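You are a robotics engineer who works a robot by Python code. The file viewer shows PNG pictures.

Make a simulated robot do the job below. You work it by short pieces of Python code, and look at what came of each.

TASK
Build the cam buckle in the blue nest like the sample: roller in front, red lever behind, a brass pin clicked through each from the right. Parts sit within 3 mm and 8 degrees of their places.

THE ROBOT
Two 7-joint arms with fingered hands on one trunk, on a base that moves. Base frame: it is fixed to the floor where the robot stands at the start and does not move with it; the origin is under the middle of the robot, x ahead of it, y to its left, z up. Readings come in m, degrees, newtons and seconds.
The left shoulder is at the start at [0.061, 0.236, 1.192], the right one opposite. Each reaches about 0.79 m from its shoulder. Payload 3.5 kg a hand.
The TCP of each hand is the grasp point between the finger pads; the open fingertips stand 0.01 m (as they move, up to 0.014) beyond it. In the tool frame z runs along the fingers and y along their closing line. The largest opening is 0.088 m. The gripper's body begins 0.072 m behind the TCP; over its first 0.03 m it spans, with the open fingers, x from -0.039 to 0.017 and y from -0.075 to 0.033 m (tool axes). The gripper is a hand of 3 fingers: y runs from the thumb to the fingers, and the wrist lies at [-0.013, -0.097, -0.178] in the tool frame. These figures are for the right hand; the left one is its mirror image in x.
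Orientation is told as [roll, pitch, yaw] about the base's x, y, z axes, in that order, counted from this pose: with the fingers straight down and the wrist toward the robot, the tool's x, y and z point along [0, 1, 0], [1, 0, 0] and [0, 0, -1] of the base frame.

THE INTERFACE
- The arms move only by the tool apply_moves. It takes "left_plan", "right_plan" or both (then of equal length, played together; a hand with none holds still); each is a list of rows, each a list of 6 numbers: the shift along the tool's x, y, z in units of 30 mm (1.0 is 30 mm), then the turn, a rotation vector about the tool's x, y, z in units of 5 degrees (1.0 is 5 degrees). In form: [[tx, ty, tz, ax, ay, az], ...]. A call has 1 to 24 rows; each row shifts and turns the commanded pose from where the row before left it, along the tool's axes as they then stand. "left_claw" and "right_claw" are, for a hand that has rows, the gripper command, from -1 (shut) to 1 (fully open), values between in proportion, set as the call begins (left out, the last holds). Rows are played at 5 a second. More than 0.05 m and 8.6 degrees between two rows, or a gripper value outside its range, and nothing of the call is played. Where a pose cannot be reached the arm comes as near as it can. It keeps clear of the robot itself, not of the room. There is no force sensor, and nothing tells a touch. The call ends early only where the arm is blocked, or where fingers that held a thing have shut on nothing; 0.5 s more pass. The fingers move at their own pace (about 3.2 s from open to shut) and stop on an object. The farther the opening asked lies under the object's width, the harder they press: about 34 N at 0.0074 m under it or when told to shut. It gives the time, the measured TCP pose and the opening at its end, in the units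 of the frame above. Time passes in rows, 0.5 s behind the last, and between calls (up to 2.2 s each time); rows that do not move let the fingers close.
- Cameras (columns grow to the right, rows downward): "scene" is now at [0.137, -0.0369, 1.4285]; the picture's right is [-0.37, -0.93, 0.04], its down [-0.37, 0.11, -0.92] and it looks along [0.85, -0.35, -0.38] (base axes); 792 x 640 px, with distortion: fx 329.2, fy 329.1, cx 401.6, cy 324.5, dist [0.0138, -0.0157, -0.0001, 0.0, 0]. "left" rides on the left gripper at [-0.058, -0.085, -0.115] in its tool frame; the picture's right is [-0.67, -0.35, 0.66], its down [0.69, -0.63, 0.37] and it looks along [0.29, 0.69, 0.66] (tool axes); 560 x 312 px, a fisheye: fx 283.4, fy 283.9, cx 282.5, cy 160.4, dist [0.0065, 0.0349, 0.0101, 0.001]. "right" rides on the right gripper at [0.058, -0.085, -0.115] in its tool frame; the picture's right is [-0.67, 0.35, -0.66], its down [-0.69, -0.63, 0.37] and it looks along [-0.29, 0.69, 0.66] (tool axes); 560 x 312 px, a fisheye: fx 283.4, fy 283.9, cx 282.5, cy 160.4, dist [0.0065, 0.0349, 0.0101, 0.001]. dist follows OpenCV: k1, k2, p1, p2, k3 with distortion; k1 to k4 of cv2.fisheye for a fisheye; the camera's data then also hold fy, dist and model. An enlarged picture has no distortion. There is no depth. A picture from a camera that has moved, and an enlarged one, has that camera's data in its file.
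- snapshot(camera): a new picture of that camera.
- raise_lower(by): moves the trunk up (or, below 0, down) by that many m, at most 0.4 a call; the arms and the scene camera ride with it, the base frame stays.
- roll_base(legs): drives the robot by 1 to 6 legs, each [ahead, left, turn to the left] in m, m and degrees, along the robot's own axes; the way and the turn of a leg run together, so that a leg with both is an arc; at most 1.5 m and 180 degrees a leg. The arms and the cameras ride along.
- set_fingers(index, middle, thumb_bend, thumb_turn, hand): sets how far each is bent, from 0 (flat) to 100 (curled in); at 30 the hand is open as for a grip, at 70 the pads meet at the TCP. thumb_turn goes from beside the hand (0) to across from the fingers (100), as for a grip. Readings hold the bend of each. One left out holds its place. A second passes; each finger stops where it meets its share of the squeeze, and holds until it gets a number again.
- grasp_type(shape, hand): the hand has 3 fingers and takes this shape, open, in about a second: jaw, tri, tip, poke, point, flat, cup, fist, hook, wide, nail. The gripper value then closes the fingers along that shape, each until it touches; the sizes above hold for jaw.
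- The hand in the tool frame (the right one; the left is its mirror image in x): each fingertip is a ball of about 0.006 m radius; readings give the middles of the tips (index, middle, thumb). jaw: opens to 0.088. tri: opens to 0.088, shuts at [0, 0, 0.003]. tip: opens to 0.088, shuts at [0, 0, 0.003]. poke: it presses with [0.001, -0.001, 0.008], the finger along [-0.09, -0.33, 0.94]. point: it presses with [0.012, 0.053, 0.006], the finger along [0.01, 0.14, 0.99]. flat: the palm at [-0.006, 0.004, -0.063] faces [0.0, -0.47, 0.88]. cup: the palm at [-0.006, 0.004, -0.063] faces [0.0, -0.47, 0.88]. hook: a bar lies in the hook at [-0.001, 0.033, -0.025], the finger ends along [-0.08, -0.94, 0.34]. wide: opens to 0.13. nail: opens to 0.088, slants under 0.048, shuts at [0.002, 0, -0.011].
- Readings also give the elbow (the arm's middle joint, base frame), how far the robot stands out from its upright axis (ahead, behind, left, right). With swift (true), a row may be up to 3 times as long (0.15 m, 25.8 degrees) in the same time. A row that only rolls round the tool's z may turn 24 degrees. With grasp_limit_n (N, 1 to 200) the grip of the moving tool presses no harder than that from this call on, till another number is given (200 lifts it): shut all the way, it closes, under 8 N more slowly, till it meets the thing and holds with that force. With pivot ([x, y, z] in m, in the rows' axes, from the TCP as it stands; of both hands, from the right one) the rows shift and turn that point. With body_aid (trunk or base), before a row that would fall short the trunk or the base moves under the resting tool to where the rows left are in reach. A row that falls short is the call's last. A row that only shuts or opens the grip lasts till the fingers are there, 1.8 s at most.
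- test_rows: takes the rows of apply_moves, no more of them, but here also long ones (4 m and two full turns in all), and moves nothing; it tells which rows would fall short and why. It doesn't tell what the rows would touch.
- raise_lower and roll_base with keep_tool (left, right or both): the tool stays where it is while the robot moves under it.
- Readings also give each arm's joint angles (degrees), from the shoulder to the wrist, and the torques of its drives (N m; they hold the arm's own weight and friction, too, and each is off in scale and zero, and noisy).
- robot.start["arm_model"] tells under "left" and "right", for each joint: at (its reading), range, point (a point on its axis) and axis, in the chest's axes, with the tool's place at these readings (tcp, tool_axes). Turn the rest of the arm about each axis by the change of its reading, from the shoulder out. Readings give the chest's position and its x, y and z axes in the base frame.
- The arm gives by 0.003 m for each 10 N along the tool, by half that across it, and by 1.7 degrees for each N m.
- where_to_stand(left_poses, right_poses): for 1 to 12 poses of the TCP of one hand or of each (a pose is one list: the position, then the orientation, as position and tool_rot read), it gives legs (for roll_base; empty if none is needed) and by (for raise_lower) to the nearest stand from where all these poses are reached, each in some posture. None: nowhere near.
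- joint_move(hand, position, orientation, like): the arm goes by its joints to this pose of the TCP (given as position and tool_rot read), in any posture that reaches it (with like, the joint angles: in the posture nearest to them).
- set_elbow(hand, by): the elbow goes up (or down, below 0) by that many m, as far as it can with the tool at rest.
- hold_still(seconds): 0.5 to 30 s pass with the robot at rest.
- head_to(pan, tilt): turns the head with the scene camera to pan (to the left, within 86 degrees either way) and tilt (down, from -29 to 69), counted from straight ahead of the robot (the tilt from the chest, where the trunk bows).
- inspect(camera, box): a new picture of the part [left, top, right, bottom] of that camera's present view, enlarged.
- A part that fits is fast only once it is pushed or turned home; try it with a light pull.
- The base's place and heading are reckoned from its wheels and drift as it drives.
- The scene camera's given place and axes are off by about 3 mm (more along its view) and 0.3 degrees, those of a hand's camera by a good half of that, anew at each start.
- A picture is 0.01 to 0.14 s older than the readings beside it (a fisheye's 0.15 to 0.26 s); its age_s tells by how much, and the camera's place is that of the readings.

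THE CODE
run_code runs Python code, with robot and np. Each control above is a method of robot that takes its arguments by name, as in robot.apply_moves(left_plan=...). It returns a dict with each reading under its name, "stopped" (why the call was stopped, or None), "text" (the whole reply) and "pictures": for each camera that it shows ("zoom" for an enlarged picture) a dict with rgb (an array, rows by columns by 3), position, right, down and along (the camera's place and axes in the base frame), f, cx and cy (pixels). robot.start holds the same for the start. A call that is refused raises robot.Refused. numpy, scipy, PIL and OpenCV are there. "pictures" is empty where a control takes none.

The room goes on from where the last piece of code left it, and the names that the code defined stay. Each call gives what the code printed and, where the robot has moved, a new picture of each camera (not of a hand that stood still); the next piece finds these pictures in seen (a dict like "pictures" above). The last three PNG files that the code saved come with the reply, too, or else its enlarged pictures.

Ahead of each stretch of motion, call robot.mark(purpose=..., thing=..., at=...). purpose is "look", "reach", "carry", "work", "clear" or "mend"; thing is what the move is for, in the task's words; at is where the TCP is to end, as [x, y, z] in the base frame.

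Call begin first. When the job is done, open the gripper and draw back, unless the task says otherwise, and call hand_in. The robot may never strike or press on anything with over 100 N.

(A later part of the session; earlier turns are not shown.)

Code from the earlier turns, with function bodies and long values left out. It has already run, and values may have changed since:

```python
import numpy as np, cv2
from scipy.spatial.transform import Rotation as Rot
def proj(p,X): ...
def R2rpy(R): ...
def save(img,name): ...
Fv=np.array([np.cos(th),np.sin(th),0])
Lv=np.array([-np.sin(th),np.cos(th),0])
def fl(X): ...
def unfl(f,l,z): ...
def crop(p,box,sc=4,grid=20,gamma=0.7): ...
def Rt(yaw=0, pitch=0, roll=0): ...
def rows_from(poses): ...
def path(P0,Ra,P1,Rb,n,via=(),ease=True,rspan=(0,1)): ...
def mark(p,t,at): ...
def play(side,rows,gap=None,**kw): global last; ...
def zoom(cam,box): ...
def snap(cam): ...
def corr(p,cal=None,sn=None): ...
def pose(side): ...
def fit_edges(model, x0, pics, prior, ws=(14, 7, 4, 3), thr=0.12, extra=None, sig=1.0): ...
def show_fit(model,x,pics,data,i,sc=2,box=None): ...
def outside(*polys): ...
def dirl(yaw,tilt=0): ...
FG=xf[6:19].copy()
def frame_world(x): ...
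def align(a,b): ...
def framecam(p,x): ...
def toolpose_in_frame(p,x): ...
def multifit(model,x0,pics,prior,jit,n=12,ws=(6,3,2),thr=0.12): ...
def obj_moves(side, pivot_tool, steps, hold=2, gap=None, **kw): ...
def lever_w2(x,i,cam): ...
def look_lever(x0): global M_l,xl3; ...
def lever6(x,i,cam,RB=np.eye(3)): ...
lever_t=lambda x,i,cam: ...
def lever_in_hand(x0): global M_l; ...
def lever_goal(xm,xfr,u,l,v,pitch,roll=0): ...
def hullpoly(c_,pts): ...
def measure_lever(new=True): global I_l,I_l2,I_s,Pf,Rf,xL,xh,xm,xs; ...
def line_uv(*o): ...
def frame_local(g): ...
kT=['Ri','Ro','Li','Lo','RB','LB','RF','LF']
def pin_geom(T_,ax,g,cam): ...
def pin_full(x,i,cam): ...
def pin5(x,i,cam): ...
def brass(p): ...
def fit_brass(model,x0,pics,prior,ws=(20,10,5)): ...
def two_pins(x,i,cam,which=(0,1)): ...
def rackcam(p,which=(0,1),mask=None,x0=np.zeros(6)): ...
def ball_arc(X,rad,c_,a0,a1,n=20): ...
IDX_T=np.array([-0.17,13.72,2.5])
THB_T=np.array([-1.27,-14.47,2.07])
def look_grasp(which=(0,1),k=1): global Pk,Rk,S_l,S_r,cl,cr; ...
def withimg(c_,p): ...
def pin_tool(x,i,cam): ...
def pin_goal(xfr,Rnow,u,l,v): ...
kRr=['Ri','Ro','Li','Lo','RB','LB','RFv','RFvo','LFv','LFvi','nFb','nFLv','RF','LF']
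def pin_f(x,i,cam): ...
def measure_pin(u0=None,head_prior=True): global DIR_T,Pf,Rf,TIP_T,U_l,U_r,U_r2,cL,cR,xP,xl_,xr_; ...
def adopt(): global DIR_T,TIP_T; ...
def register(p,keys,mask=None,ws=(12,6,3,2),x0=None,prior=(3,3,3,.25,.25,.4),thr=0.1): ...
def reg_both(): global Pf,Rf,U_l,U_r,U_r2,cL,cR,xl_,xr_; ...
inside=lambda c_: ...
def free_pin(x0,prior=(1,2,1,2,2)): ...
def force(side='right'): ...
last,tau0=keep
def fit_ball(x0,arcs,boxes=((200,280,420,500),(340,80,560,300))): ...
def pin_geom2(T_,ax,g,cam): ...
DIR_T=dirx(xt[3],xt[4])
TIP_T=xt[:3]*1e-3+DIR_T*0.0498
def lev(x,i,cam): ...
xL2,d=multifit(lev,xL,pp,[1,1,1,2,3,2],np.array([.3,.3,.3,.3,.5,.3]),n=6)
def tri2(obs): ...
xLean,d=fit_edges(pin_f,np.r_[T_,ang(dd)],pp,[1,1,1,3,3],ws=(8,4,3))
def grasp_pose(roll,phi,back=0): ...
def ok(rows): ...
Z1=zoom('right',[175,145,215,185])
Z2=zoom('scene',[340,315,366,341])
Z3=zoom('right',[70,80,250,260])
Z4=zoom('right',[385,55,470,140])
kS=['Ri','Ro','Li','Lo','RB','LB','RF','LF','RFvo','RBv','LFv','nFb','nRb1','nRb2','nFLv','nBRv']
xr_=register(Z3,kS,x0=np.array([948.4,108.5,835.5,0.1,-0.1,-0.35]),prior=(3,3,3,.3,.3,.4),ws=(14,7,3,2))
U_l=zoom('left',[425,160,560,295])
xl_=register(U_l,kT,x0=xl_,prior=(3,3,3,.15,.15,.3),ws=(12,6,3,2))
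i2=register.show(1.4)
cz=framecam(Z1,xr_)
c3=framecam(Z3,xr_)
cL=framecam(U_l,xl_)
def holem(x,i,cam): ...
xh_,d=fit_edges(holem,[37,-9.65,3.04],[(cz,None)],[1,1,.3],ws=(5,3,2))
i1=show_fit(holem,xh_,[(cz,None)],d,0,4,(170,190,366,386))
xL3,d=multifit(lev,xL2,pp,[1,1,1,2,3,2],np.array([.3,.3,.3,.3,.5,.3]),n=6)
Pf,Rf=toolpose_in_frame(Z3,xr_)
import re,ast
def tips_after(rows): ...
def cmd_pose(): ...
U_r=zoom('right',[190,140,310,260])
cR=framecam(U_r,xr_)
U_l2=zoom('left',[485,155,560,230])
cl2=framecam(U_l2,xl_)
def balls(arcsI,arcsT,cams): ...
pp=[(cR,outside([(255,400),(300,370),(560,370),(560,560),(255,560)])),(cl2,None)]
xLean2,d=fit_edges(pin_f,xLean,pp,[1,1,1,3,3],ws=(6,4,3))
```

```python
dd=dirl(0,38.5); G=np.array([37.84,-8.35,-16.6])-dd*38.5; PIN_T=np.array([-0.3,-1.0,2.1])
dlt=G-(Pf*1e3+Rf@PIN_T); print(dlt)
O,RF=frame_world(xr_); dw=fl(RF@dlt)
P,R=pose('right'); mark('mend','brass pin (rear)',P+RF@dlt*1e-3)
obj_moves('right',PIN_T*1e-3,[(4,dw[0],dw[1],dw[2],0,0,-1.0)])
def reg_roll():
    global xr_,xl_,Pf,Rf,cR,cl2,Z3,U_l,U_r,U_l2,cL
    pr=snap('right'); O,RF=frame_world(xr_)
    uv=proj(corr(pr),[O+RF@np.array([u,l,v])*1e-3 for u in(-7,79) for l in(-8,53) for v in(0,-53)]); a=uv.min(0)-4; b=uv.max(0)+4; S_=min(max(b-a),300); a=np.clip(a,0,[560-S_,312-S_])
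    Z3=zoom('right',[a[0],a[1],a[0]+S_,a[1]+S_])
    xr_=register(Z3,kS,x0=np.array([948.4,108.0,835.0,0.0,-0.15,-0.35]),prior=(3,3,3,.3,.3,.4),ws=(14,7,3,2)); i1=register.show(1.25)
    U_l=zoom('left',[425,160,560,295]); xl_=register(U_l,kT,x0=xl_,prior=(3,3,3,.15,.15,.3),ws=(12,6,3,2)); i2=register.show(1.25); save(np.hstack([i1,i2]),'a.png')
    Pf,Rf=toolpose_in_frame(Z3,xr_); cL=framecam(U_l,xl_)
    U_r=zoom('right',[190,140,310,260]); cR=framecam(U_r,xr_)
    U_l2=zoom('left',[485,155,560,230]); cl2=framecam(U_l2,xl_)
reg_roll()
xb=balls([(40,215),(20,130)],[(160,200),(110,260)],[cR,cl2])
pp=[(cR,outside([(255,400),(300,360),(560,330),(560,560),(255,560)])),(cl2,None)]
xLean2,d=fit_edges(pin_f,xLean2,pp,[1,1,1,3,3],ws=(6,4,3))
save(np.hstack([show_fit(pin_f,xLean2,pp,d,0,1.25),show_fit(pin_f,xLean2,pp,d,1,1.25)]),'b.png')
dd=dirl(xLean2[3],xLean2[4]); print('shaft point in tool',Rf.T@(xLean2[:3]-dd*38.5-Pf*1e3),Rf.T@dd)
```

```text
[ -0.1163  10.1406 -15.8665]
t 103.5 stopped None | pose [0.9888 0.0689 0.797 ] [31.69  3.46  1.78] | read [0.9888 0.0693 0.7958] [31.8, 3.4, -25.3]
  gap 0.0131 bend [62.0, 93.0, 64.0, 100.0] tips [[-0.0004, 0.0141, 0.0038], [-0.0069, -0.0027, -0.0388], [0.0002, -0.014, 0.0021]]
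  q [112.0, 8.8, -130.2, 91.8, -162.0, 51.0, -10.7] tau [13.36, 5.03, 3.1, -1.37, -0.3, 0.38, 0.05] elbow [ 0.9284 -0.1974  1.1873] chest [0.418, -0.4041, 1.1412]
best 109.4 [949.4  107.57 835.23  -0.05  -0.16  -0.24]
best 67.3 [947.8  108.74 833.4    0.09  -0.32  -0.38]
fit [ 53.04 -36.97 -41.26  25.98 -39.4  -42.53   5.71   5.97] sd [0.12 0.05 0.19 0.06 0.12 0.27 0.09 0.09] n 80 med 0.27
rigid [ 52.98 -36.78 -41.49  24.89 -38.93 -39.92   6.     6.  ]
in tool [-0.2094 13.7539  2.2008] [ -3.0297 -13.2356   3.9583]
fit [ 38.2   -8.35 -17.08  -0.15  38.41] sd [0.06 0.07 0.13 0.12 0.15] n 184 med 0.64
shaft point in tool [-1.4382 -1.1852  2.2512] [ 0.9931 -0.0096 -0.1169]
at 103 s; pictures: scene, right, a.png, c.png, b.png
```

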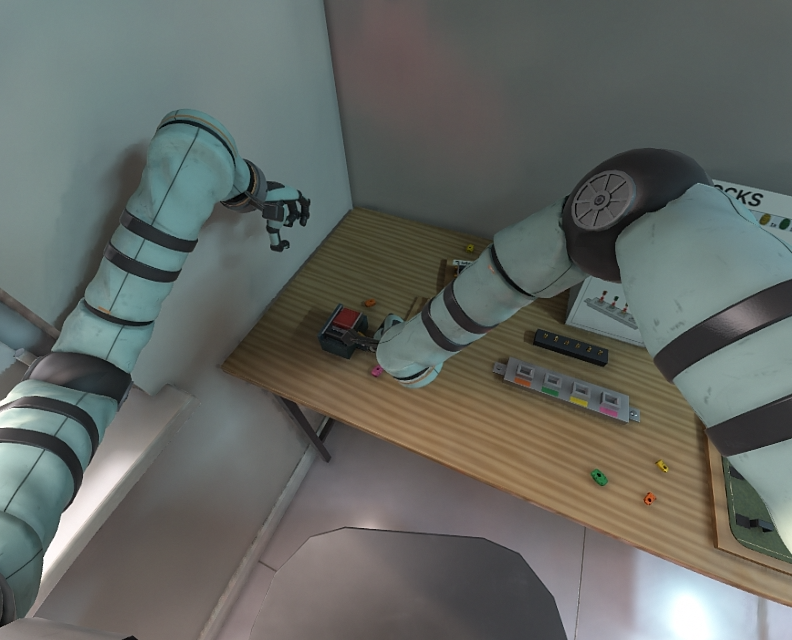

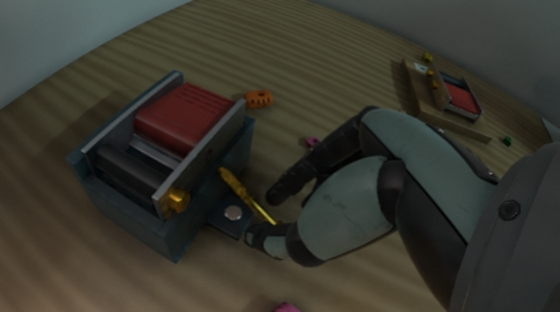

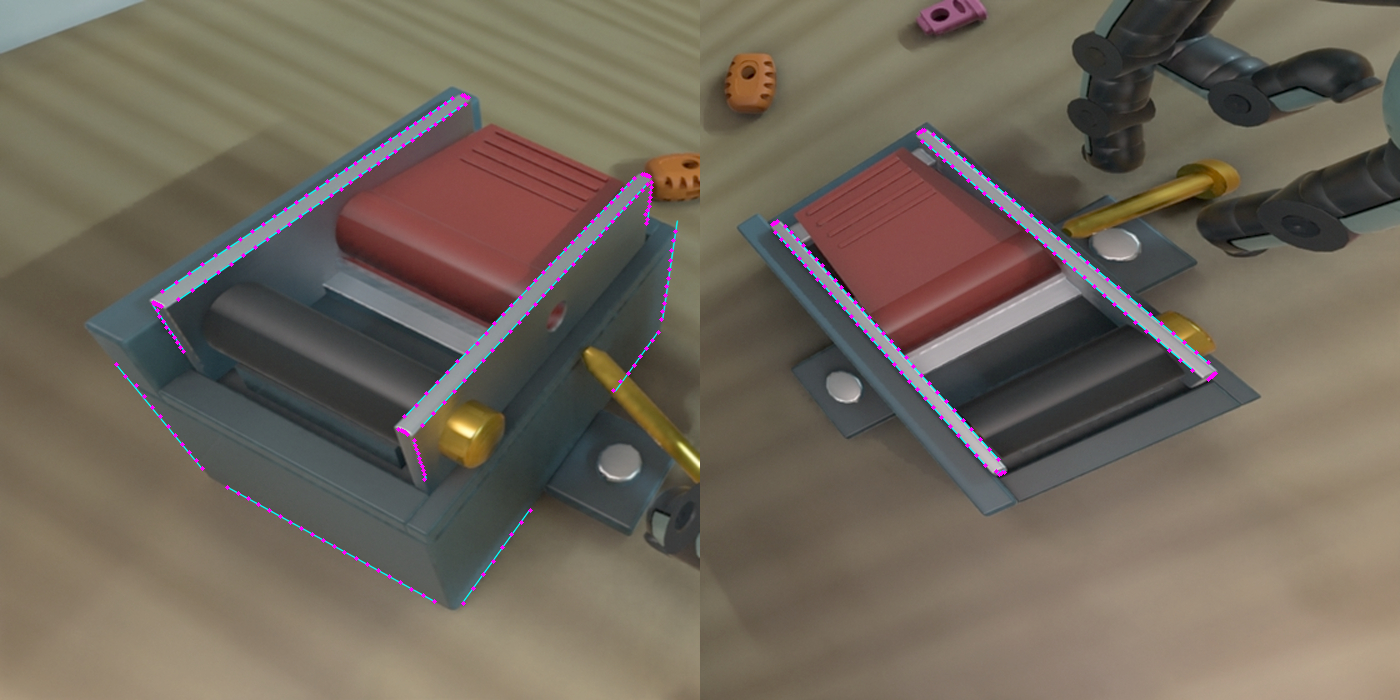

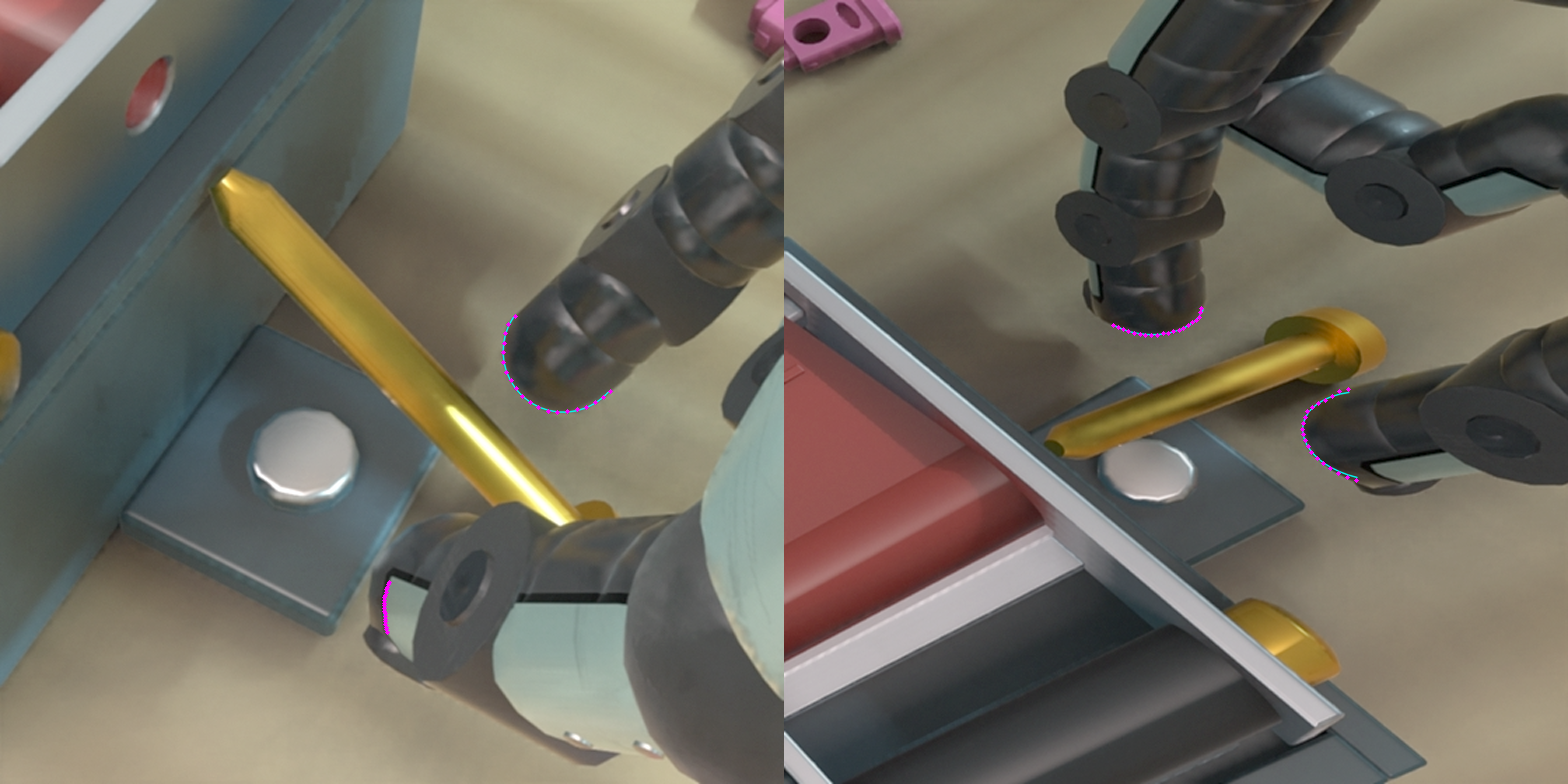

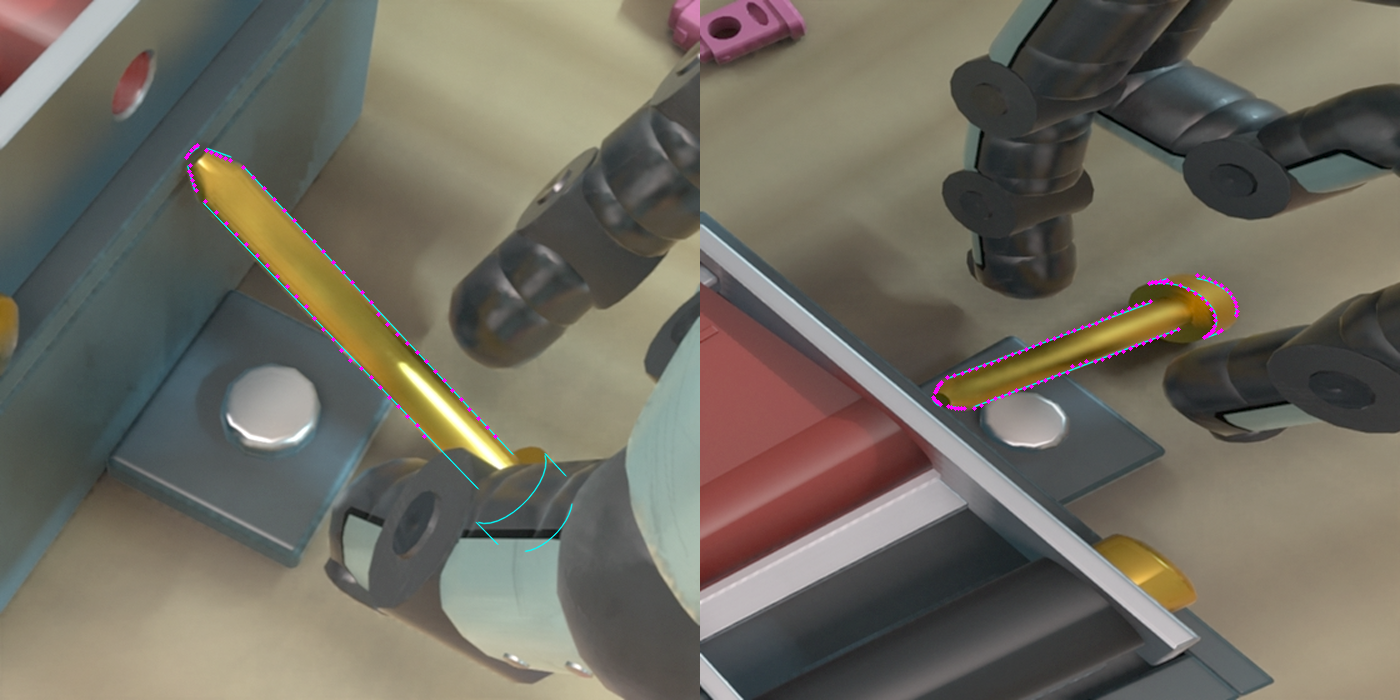

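```python
play('right',[[0.]*6]*5,gap=0,grasp_limit_n=7)
U_r=zoom('right',[190,140,310,260]); cR=framecam(U_r,xr_)
U_l2=zoom('left',[485,155,560,230]); cl2=withimg(cl2,U_l2)
save(np.hstack([crop(U_r,(0,0,560,560),1.25,0),crop(U_l2,(0,0,560,560),1.25,0)]),'b.png')
```

```text
t 105.4 stopped None | pose [0.9888 0.0688 0.7968] [31.7   3.47  1.77] | read [0.9888 0.0691 0.7957] [31.8, 3.4, -25.3]
  gap 0.0 bend [68.0, 100.0, 70.0, 100.0] tips [[0.002, 0.0055, 0.0042], [-0.0072, -0.0025, -0.0484], [0.0001, -0.007, 0.0017]]
  q [112.0, 8.8, -130.2, 91.9, -162.0, 51.0, -10.7] tau [13.86, 4.98, 3.22, -1.3, -0.23, 0.39, 0.03] elbow [ 0.9284 -0.1974  1.1873] chest [0.418, -0.4042, 1.1412]
at 105 s; pictures: scene, right, b.png
```

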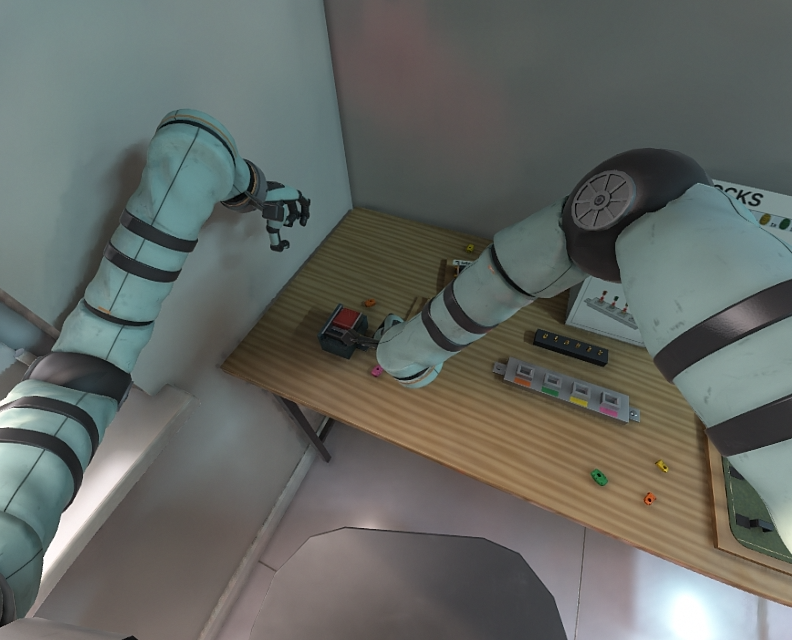

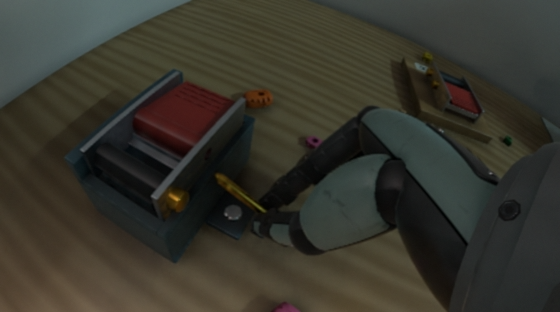

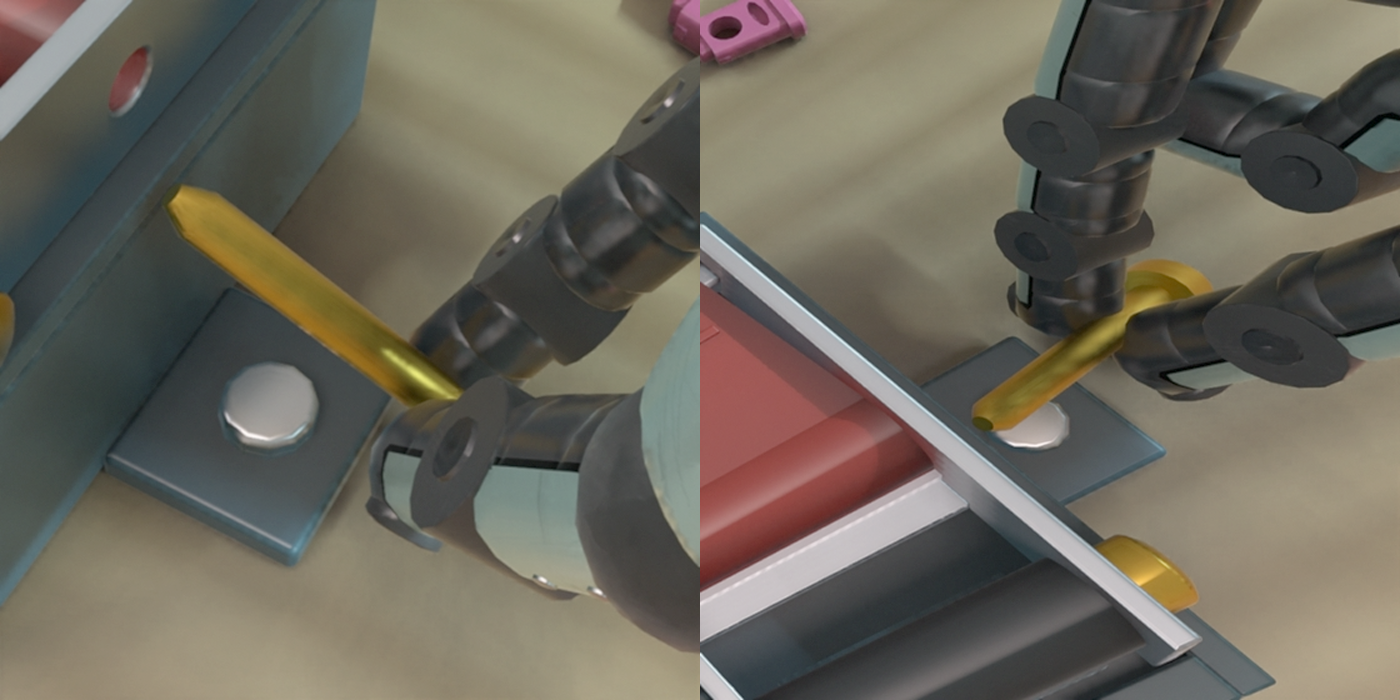

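```python
reg_roll()
T_=tri2([(cR,(139,155)),(cl2,(228,339))]); print(T_)
pp=[(cR,outside([(300,335),(325,318),(362,318),(380,300),(560,300),(560,560),(300,560)])),(cl2,outside([(328,295),(335,262),(352,245),(380,238),(560,200),(560,400),(330,400)]))]
best=None
for y0,t0 in((8,42),(10,45),(6,40)):
    xP,d=fit_edges(pin_f,np.r_[T_,y0,t0],pp,[1,1,1,5,5],ws=(14,7,4,3))
save(np.hstack([show_fit(pin_f,xP,pp,d,0,1.25),show_fit(pin_f,xP,pp,d,1,2.5,(180,130,460,410))]),'b.png')
adopt(); print(TIP_T,DIR_T,'at pinch',TIP_T-DIR_T*TIP_T[0]/DIR_T[0])
```

```text
best 108.9 [949.08 107.57 835.82  -0.07  -0.18  -0.28]
best 66.4 [947.58 108.57 833.63   0.12  -0.4   -0.36]
[ 33.0027  -9.7246 -16.8211]
fit [ 33.69 -10.01 -17.26  11.11  42.96] sd [0.08 0.09 0.14 0.22 0.23] n 144 med 1.3
fit [ 33.72 -10.01 -17.3   10.93  42.91] sd [0.08 0.07 0.13 0.23 0.24] n 141 med 1.16
fit [ 33.22 -10.23 -16.67  13.86  42.99] sd [0.06 0.08 0.11 0.2  0.17] n 153 med 0.9
[ 0.0359 -0.0069 -0.0038] [ 0.962  -0.1927 -0.1933] at pinch [0.     0.0003 0.0034]
at 105 s; pictures: a.png, b.png
```

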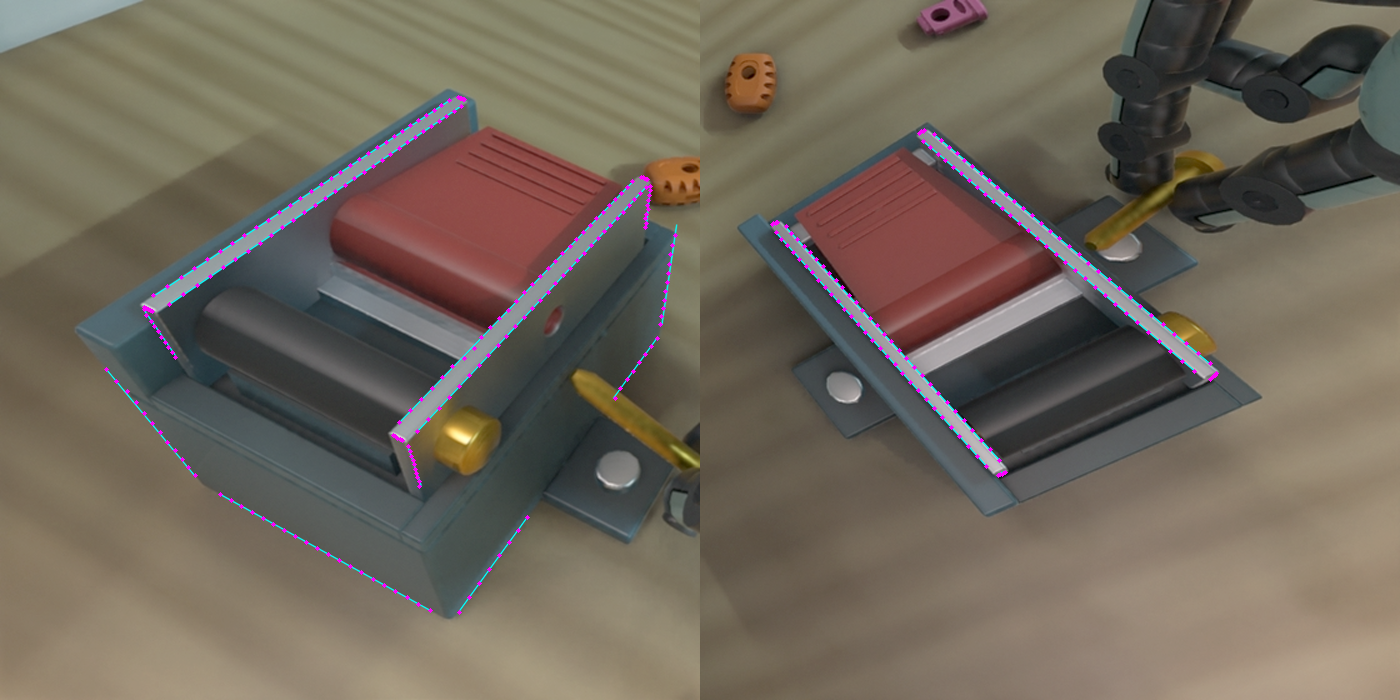

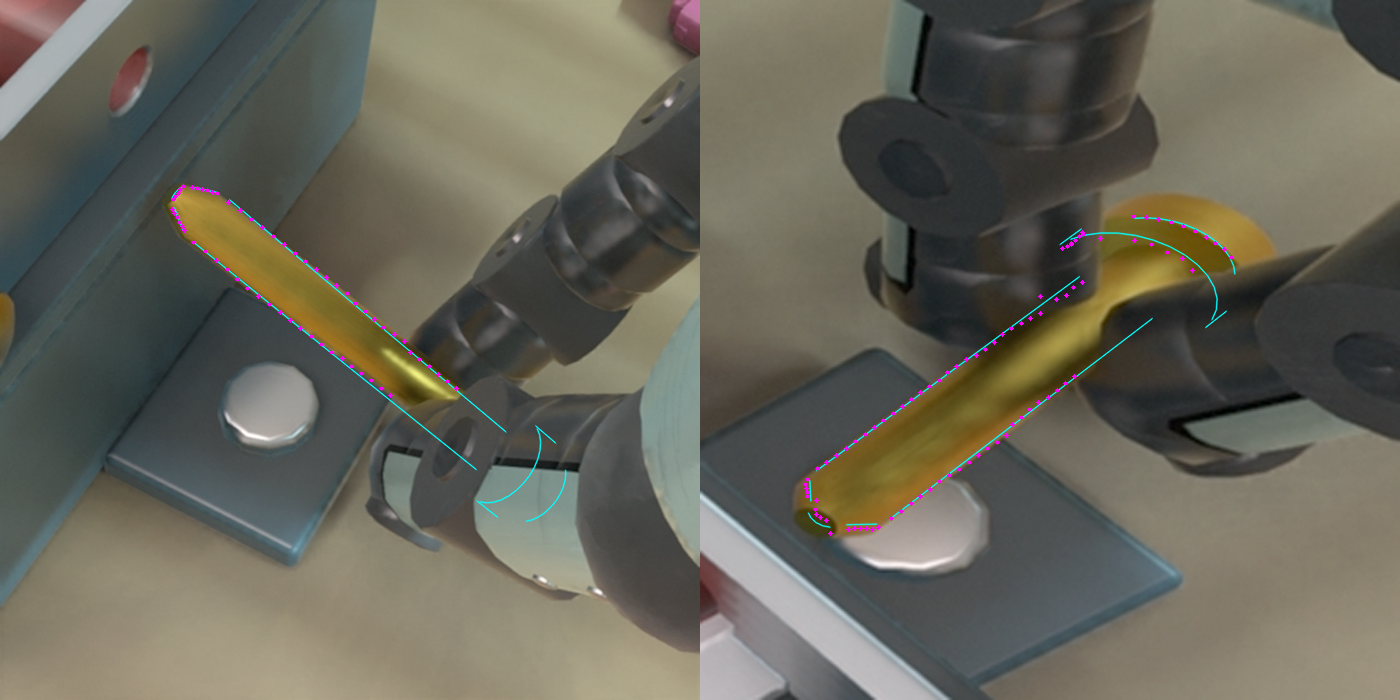

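```python
xP,d=fit_edges(pin_f,np.r_[T_,10,38.7],pp,[1,1,1,5,5],ws=(6,4,3))
save(np.hstack([show_fit(pin_f,xP,pp,d,0,1.25),show_fit(pin_f,xP,pp,d,1,2.5,(180,130,460,410))]),'b.png')
adopt(); print(TIP_T,DIR_T,'at pinch',TIP_T-DIR_T*TIP_T[0]/DIR_T[0])
P,R=pose('right'); O,RF=frame_world(xr_)
def tip_path(P,R,Q1,R1,n,via=()):
    return [(Q-Ri@TIP_T,Ri) for Q,Ri in path(P+R@TIP_T,R,Q1,R1,n,via)]
for phi in(0,-3,3):
    R1=Rt(0,phi); R1=align(R1@DIR_T,RF[:,1])@R1
    Q0=P+R@TIP_T; Q1=Q0+RF@(np.array([37.1,-14,-9.8])-xP[:3])*1e-3
    ps=tip_path(P,R,Q1,R1,12,[Q0+unfl(0,-0.008,0.008)])
    rows=rows_from(ps); print(phi,R2rpy(R1),ok(rows),ok(rows+rows_from(path(*ps[-1],ps[-1][0]+unfl(0,.036,0),R1,9,ease=False))))
```

```text
fit [ 33.49  -9.64 -17.37  11.7   39.02] sd [0.07 0.08 0.12 0.15 0.15] n 152 med 0.95
[ 0.036  -0.0066 -0.0029] [ 0.9777 -0.1699 -0.1237] at pinch [ 0.     -0.0003  0.0016]
0 [ -7.1789  -0.6102 -37.0603]  row 10 (row 10: the arm would meet the robot's body; short by 0.002 m and 3.0 degrees  row 10 (row 10: the arm would meet the robot's body; short by 0.002 m and 3.0 degrees
-3 [ -6.6683  -3.5681 -37.0752] ok ok
3 [ -7.6891   2.3476 -37.0718]  row 10 (row 10: the arm would meet the robot's body; short by 0.002 m and 3.0 degrees  row 10 (row 10: the arm would meet the robot's body; short by 0.002 m and 3.0 degrees
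at 105 s; pictures: scene, b.png
```

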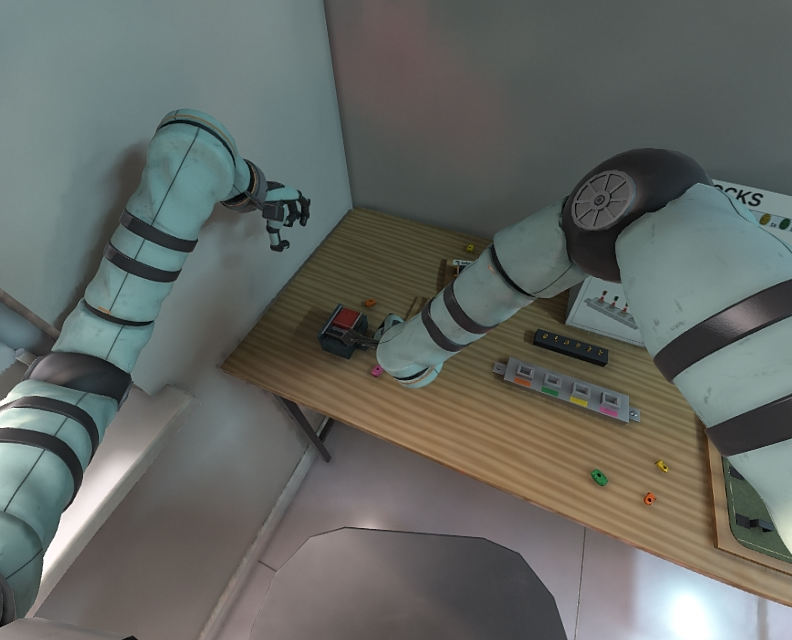

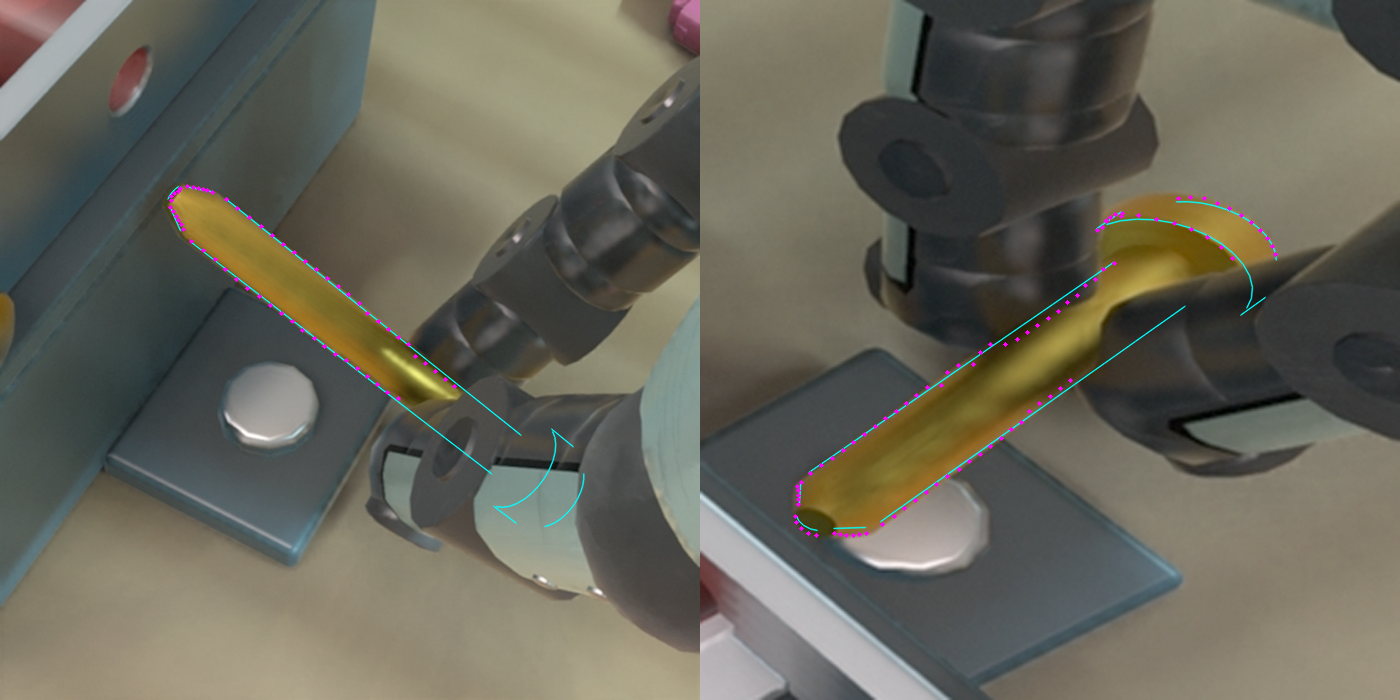

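```python
R1=Rt(0,-3); R1=align(R1@DIR_T,RF[:,1])@R1
ps=tip_path(P,R,Q1,R1,14,[Q0+unfl(0,-0.008,0.008)]); rows=rows_from(ps); print(ok(rows))
mark('mend','brass pin (rear)',ps[-1][0])
play('right',rows+[[0.]*6]*2)
xr_=np.array([948.4,108.3,835.5,0.05,-0.13,-0.35]); measure_pin()
```

```text
ok
t 109.2 stopped None | pose [0.9847 0.0566 0.825 ] [-5.01 -2.85 -9.57] | read [0.9855 0.0573 0.8253] [-5.0, -2.8, -36.7]
  gap 0.0 bend [68.0, 100.0, 69.0, 100.0] tips [[0.002, 0.0055, 0.0042], [-0.0078, -0.0013, -0.0488], [0.0005, -0.0074, 0.0019]]
  q [108.8, 0.3, -111.6, 70.5, -133.0, 93.4, -82.4] tau [14.13, 5.5, 3.94, -1.33, -0.33, 0.25, 0.05] elbow [ 0.9019 -0.1608  1.1608] chest [0.4184, -0.4036, 1.1409]
best 115.6 [947.93 108.16 835.11   0.19  -0.1   -0.19]
best 65.4 [947.51 108.53 833.67   0.16  -0.48  -0.33]
rigid [ 36.28 -14.75 -10.69   0.5    1.49]
fit [ 41.94 -16.48 -10.7   -8.23   1.45] sd [0.12 0.1  0.19 0.36 0.56] n 131 med 0.28
tip in tool [35.2487 -0.7314 -2.5483] head in tool [-14.2001   0.1973   3.2821]
at 109 s; pictures: scene, right, a.png, b.png
```

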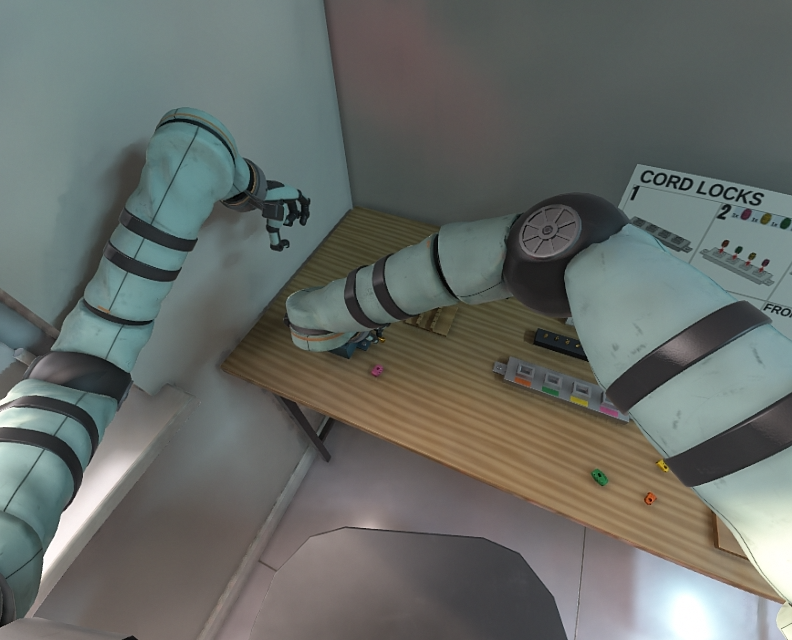

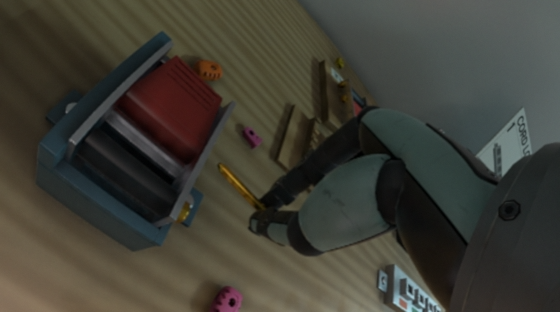

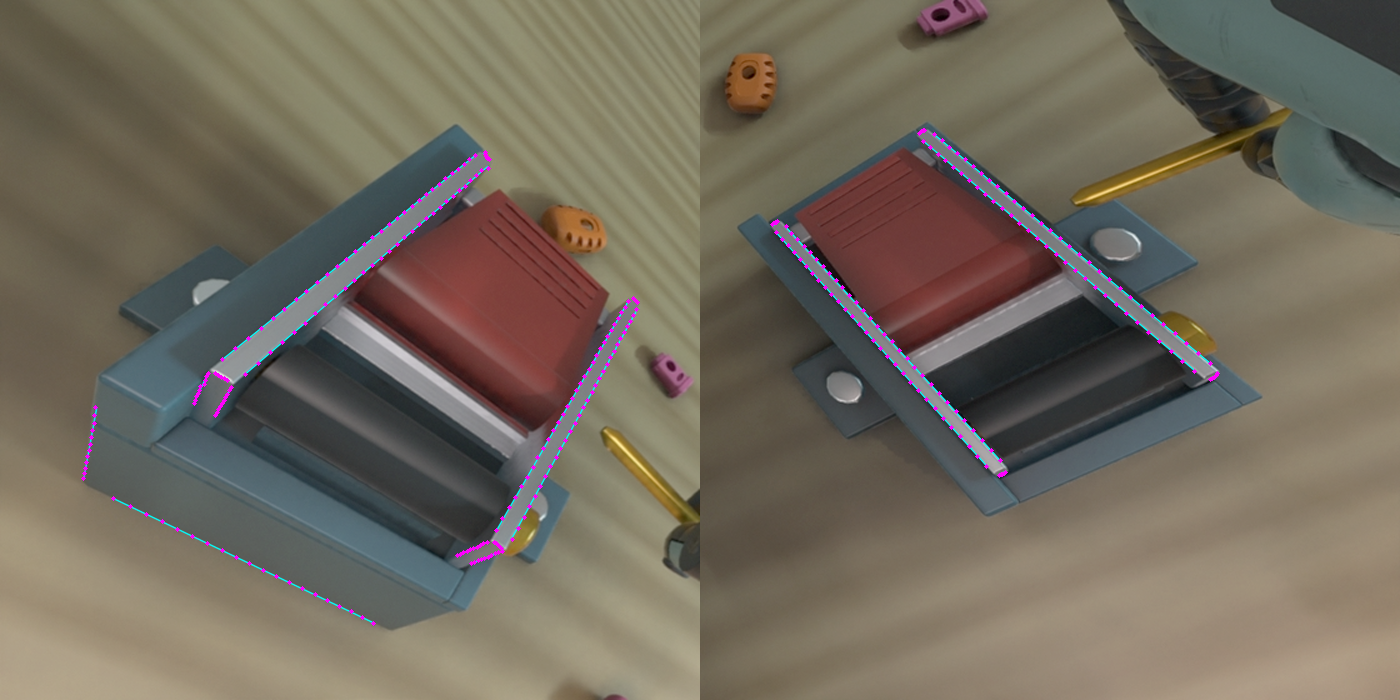

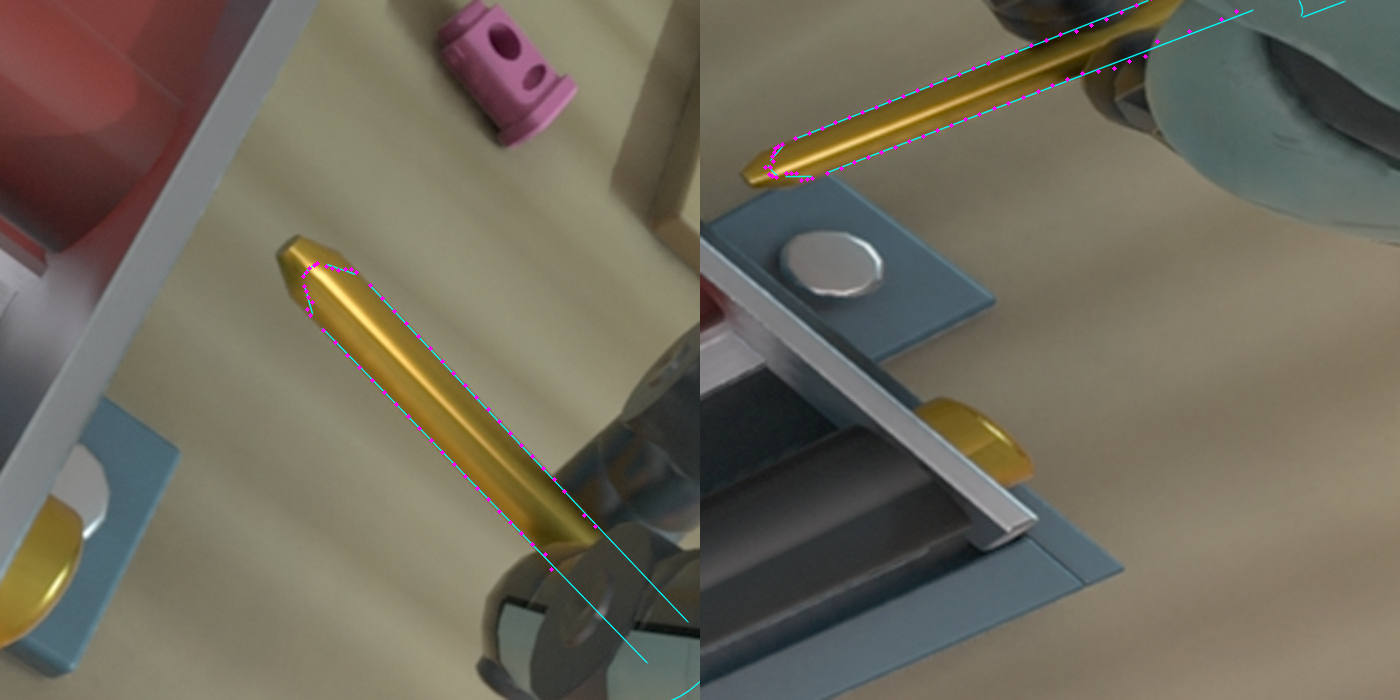

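```python
adopt(); TIP_T=TIP_T+DIR_T*0.003
measure_pin(); adopt()
P,R=pose('right')
def obj_rows(P,R,pv,steps):
    poses=[(P,R)]
    for n,df,dl,dz,yaw,pitch,roll in steps:
        P,R=poses[-1]; Q=P+R@pv; rv=np.radians(yaw*np.array([0,0,1.])+pitch*Lv+roll*Fv)
        for i in range(1,n+1):
            Ri=Rot.from_rotvec(rv*i/n).as_matrix()@R; poses.append((Q+unfl(df,dl,dz)*1e-3*i/n-Ri@pv,Ri))
    return rows_from(poses)
for pit in(0,3,-3):
    st=[(4,37.1-xP[0],-6.5-xP[1],-9.9-xP[2],-xP[3],pit,-xP[4])]
    print(pit,ok(obj_rows(P,R,TIP_T,st)),ok(obj_rows(P,R,TIP_T,st+[(10,0,30,0,0,0,0)])),ok(obj_rows(P,R,TIP_T,st+[(15,0,60,0,0,0,0)])))
```

```text
best 112.7 [947.97 108.16 835.1    0.2   -0.08  -0.17]
best 65.8 [947.54 108.52 833.6    0.19  -0.55  -0.32]
rigid [ 42.32 -13.53 -10.6   -8.24   1.44]
fit [ 42.33 -13.72 -10.67  -8.35   1.26] sd [0.09 0.08 0.15 0.26 0.41] n 144 med 0.24
tip in tool [38.0431 -0.7488 -2.8103] head in tool [-11.4263   0.091    2.8566]
0 ok ok ok
3 ok ok ok
-3 ok ok ok
at 109 s; pictures: scene, a.png, b.png
```

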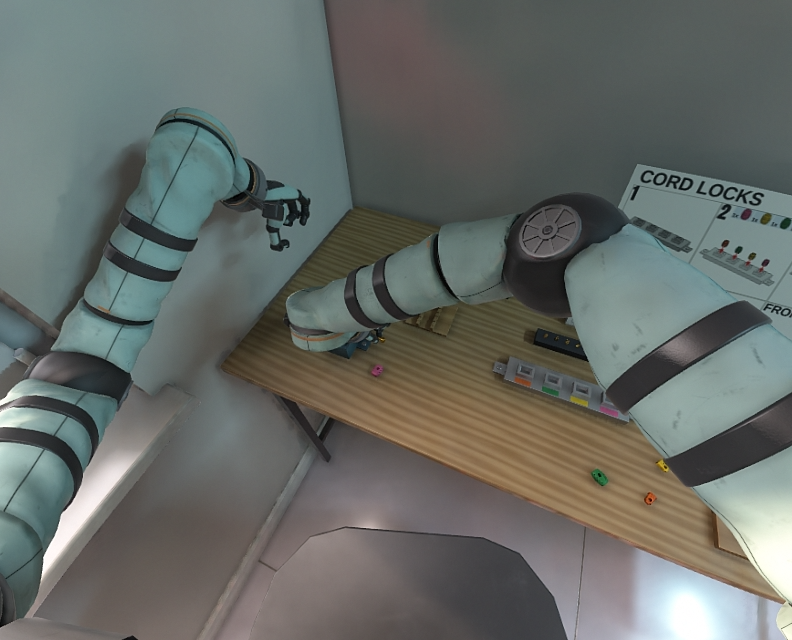

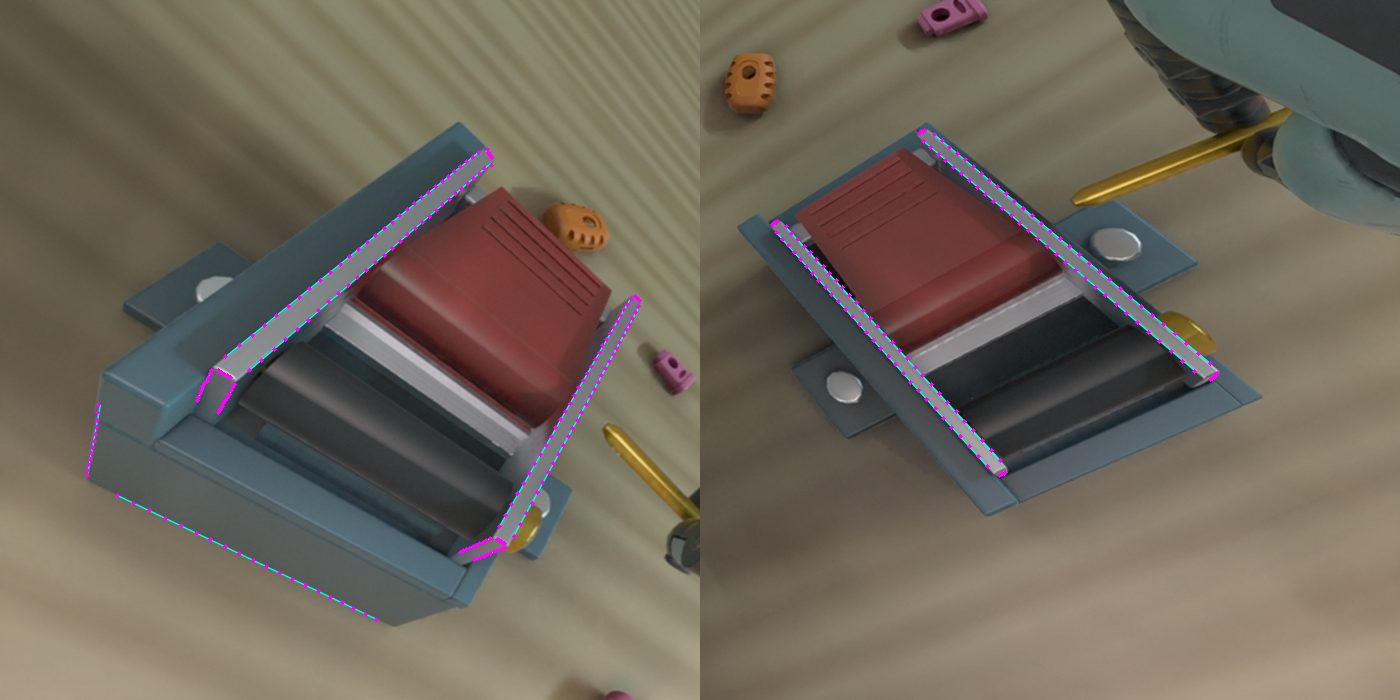

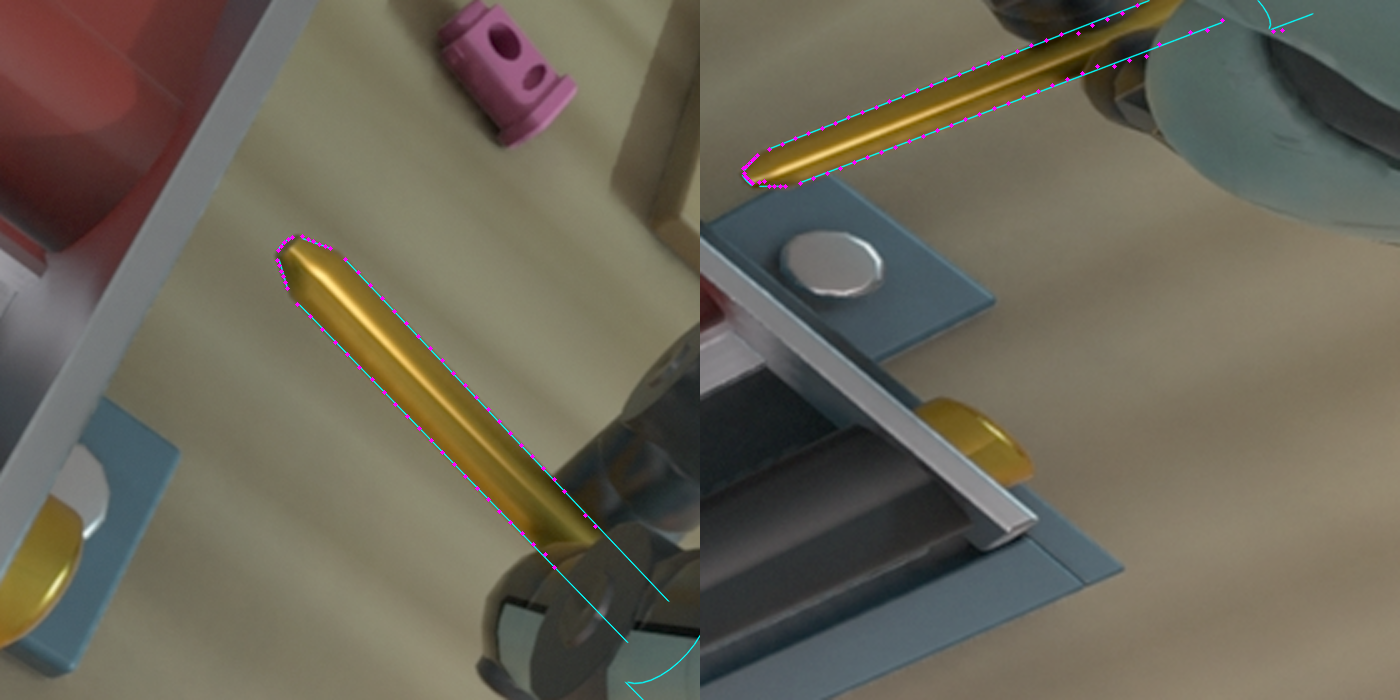

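```python
mark('mend','brass pin (rear)',P+unfl(0,0.007,0.001))
last=robot.set_elbow(hand='right',by=-0.035); print(last['stopped'],last['right_joint angles'],fl(last['right_elbow']),fl(last['right_position']),last['right_tool_rot'])
print(last['text'][:300])
measure_pin(); adopt()
Pc,Rc=cmd_pose()
```

```text
None [100.6, 2.7, -101.2, 70.5, -149.5, 104.7, -90.7] [ 0.9159 -0.1777  1.1302] [0.9856 0.0573 0.8254] [-5.0, -2.8, -36.7]
time_s: 110.1
left_position: [1.0108, -0.2736, 0.9784]
left_tool_rot: [-0.3, -0.1, -23.1]
left_finger_gap: 0.0445
left_shape: nail
left_bend: [56.0, 93.0, 38.0, 100.0]
left_fingertips: [[0.0002, 0.0284, -0.0107], [0.0075, -0.0032, -0.04], [-0.0012, -0.0298, -0.0109]]
left_joint angles: [52.3, 39.5, 
best 112.9 [947.95 108.69 835.09   0.23  -0.16  -0.18]
best 67.2 [947.46 109.16 834.03   0.23  -0.62  -0.32]
rigid [ 42.41 -14.2  -10.73  -8.33   1.2 ]
fit [ 42.75 -14.25 -10.86  -8.84   1.09] sd [0.1  0.08 0.15 0.28 0.44] n 144 med 0.25
tip in tool [38.0613 -0.4091 -2.6708] head in tool [-11.4271  -0.0066   2.8775]
0.9998274542497845 [0.9856 0.0571 0.8261] [ -4.7842  -2.9799 -36.7291]
at 110 s; pictures: scene, a.png, b.png
```

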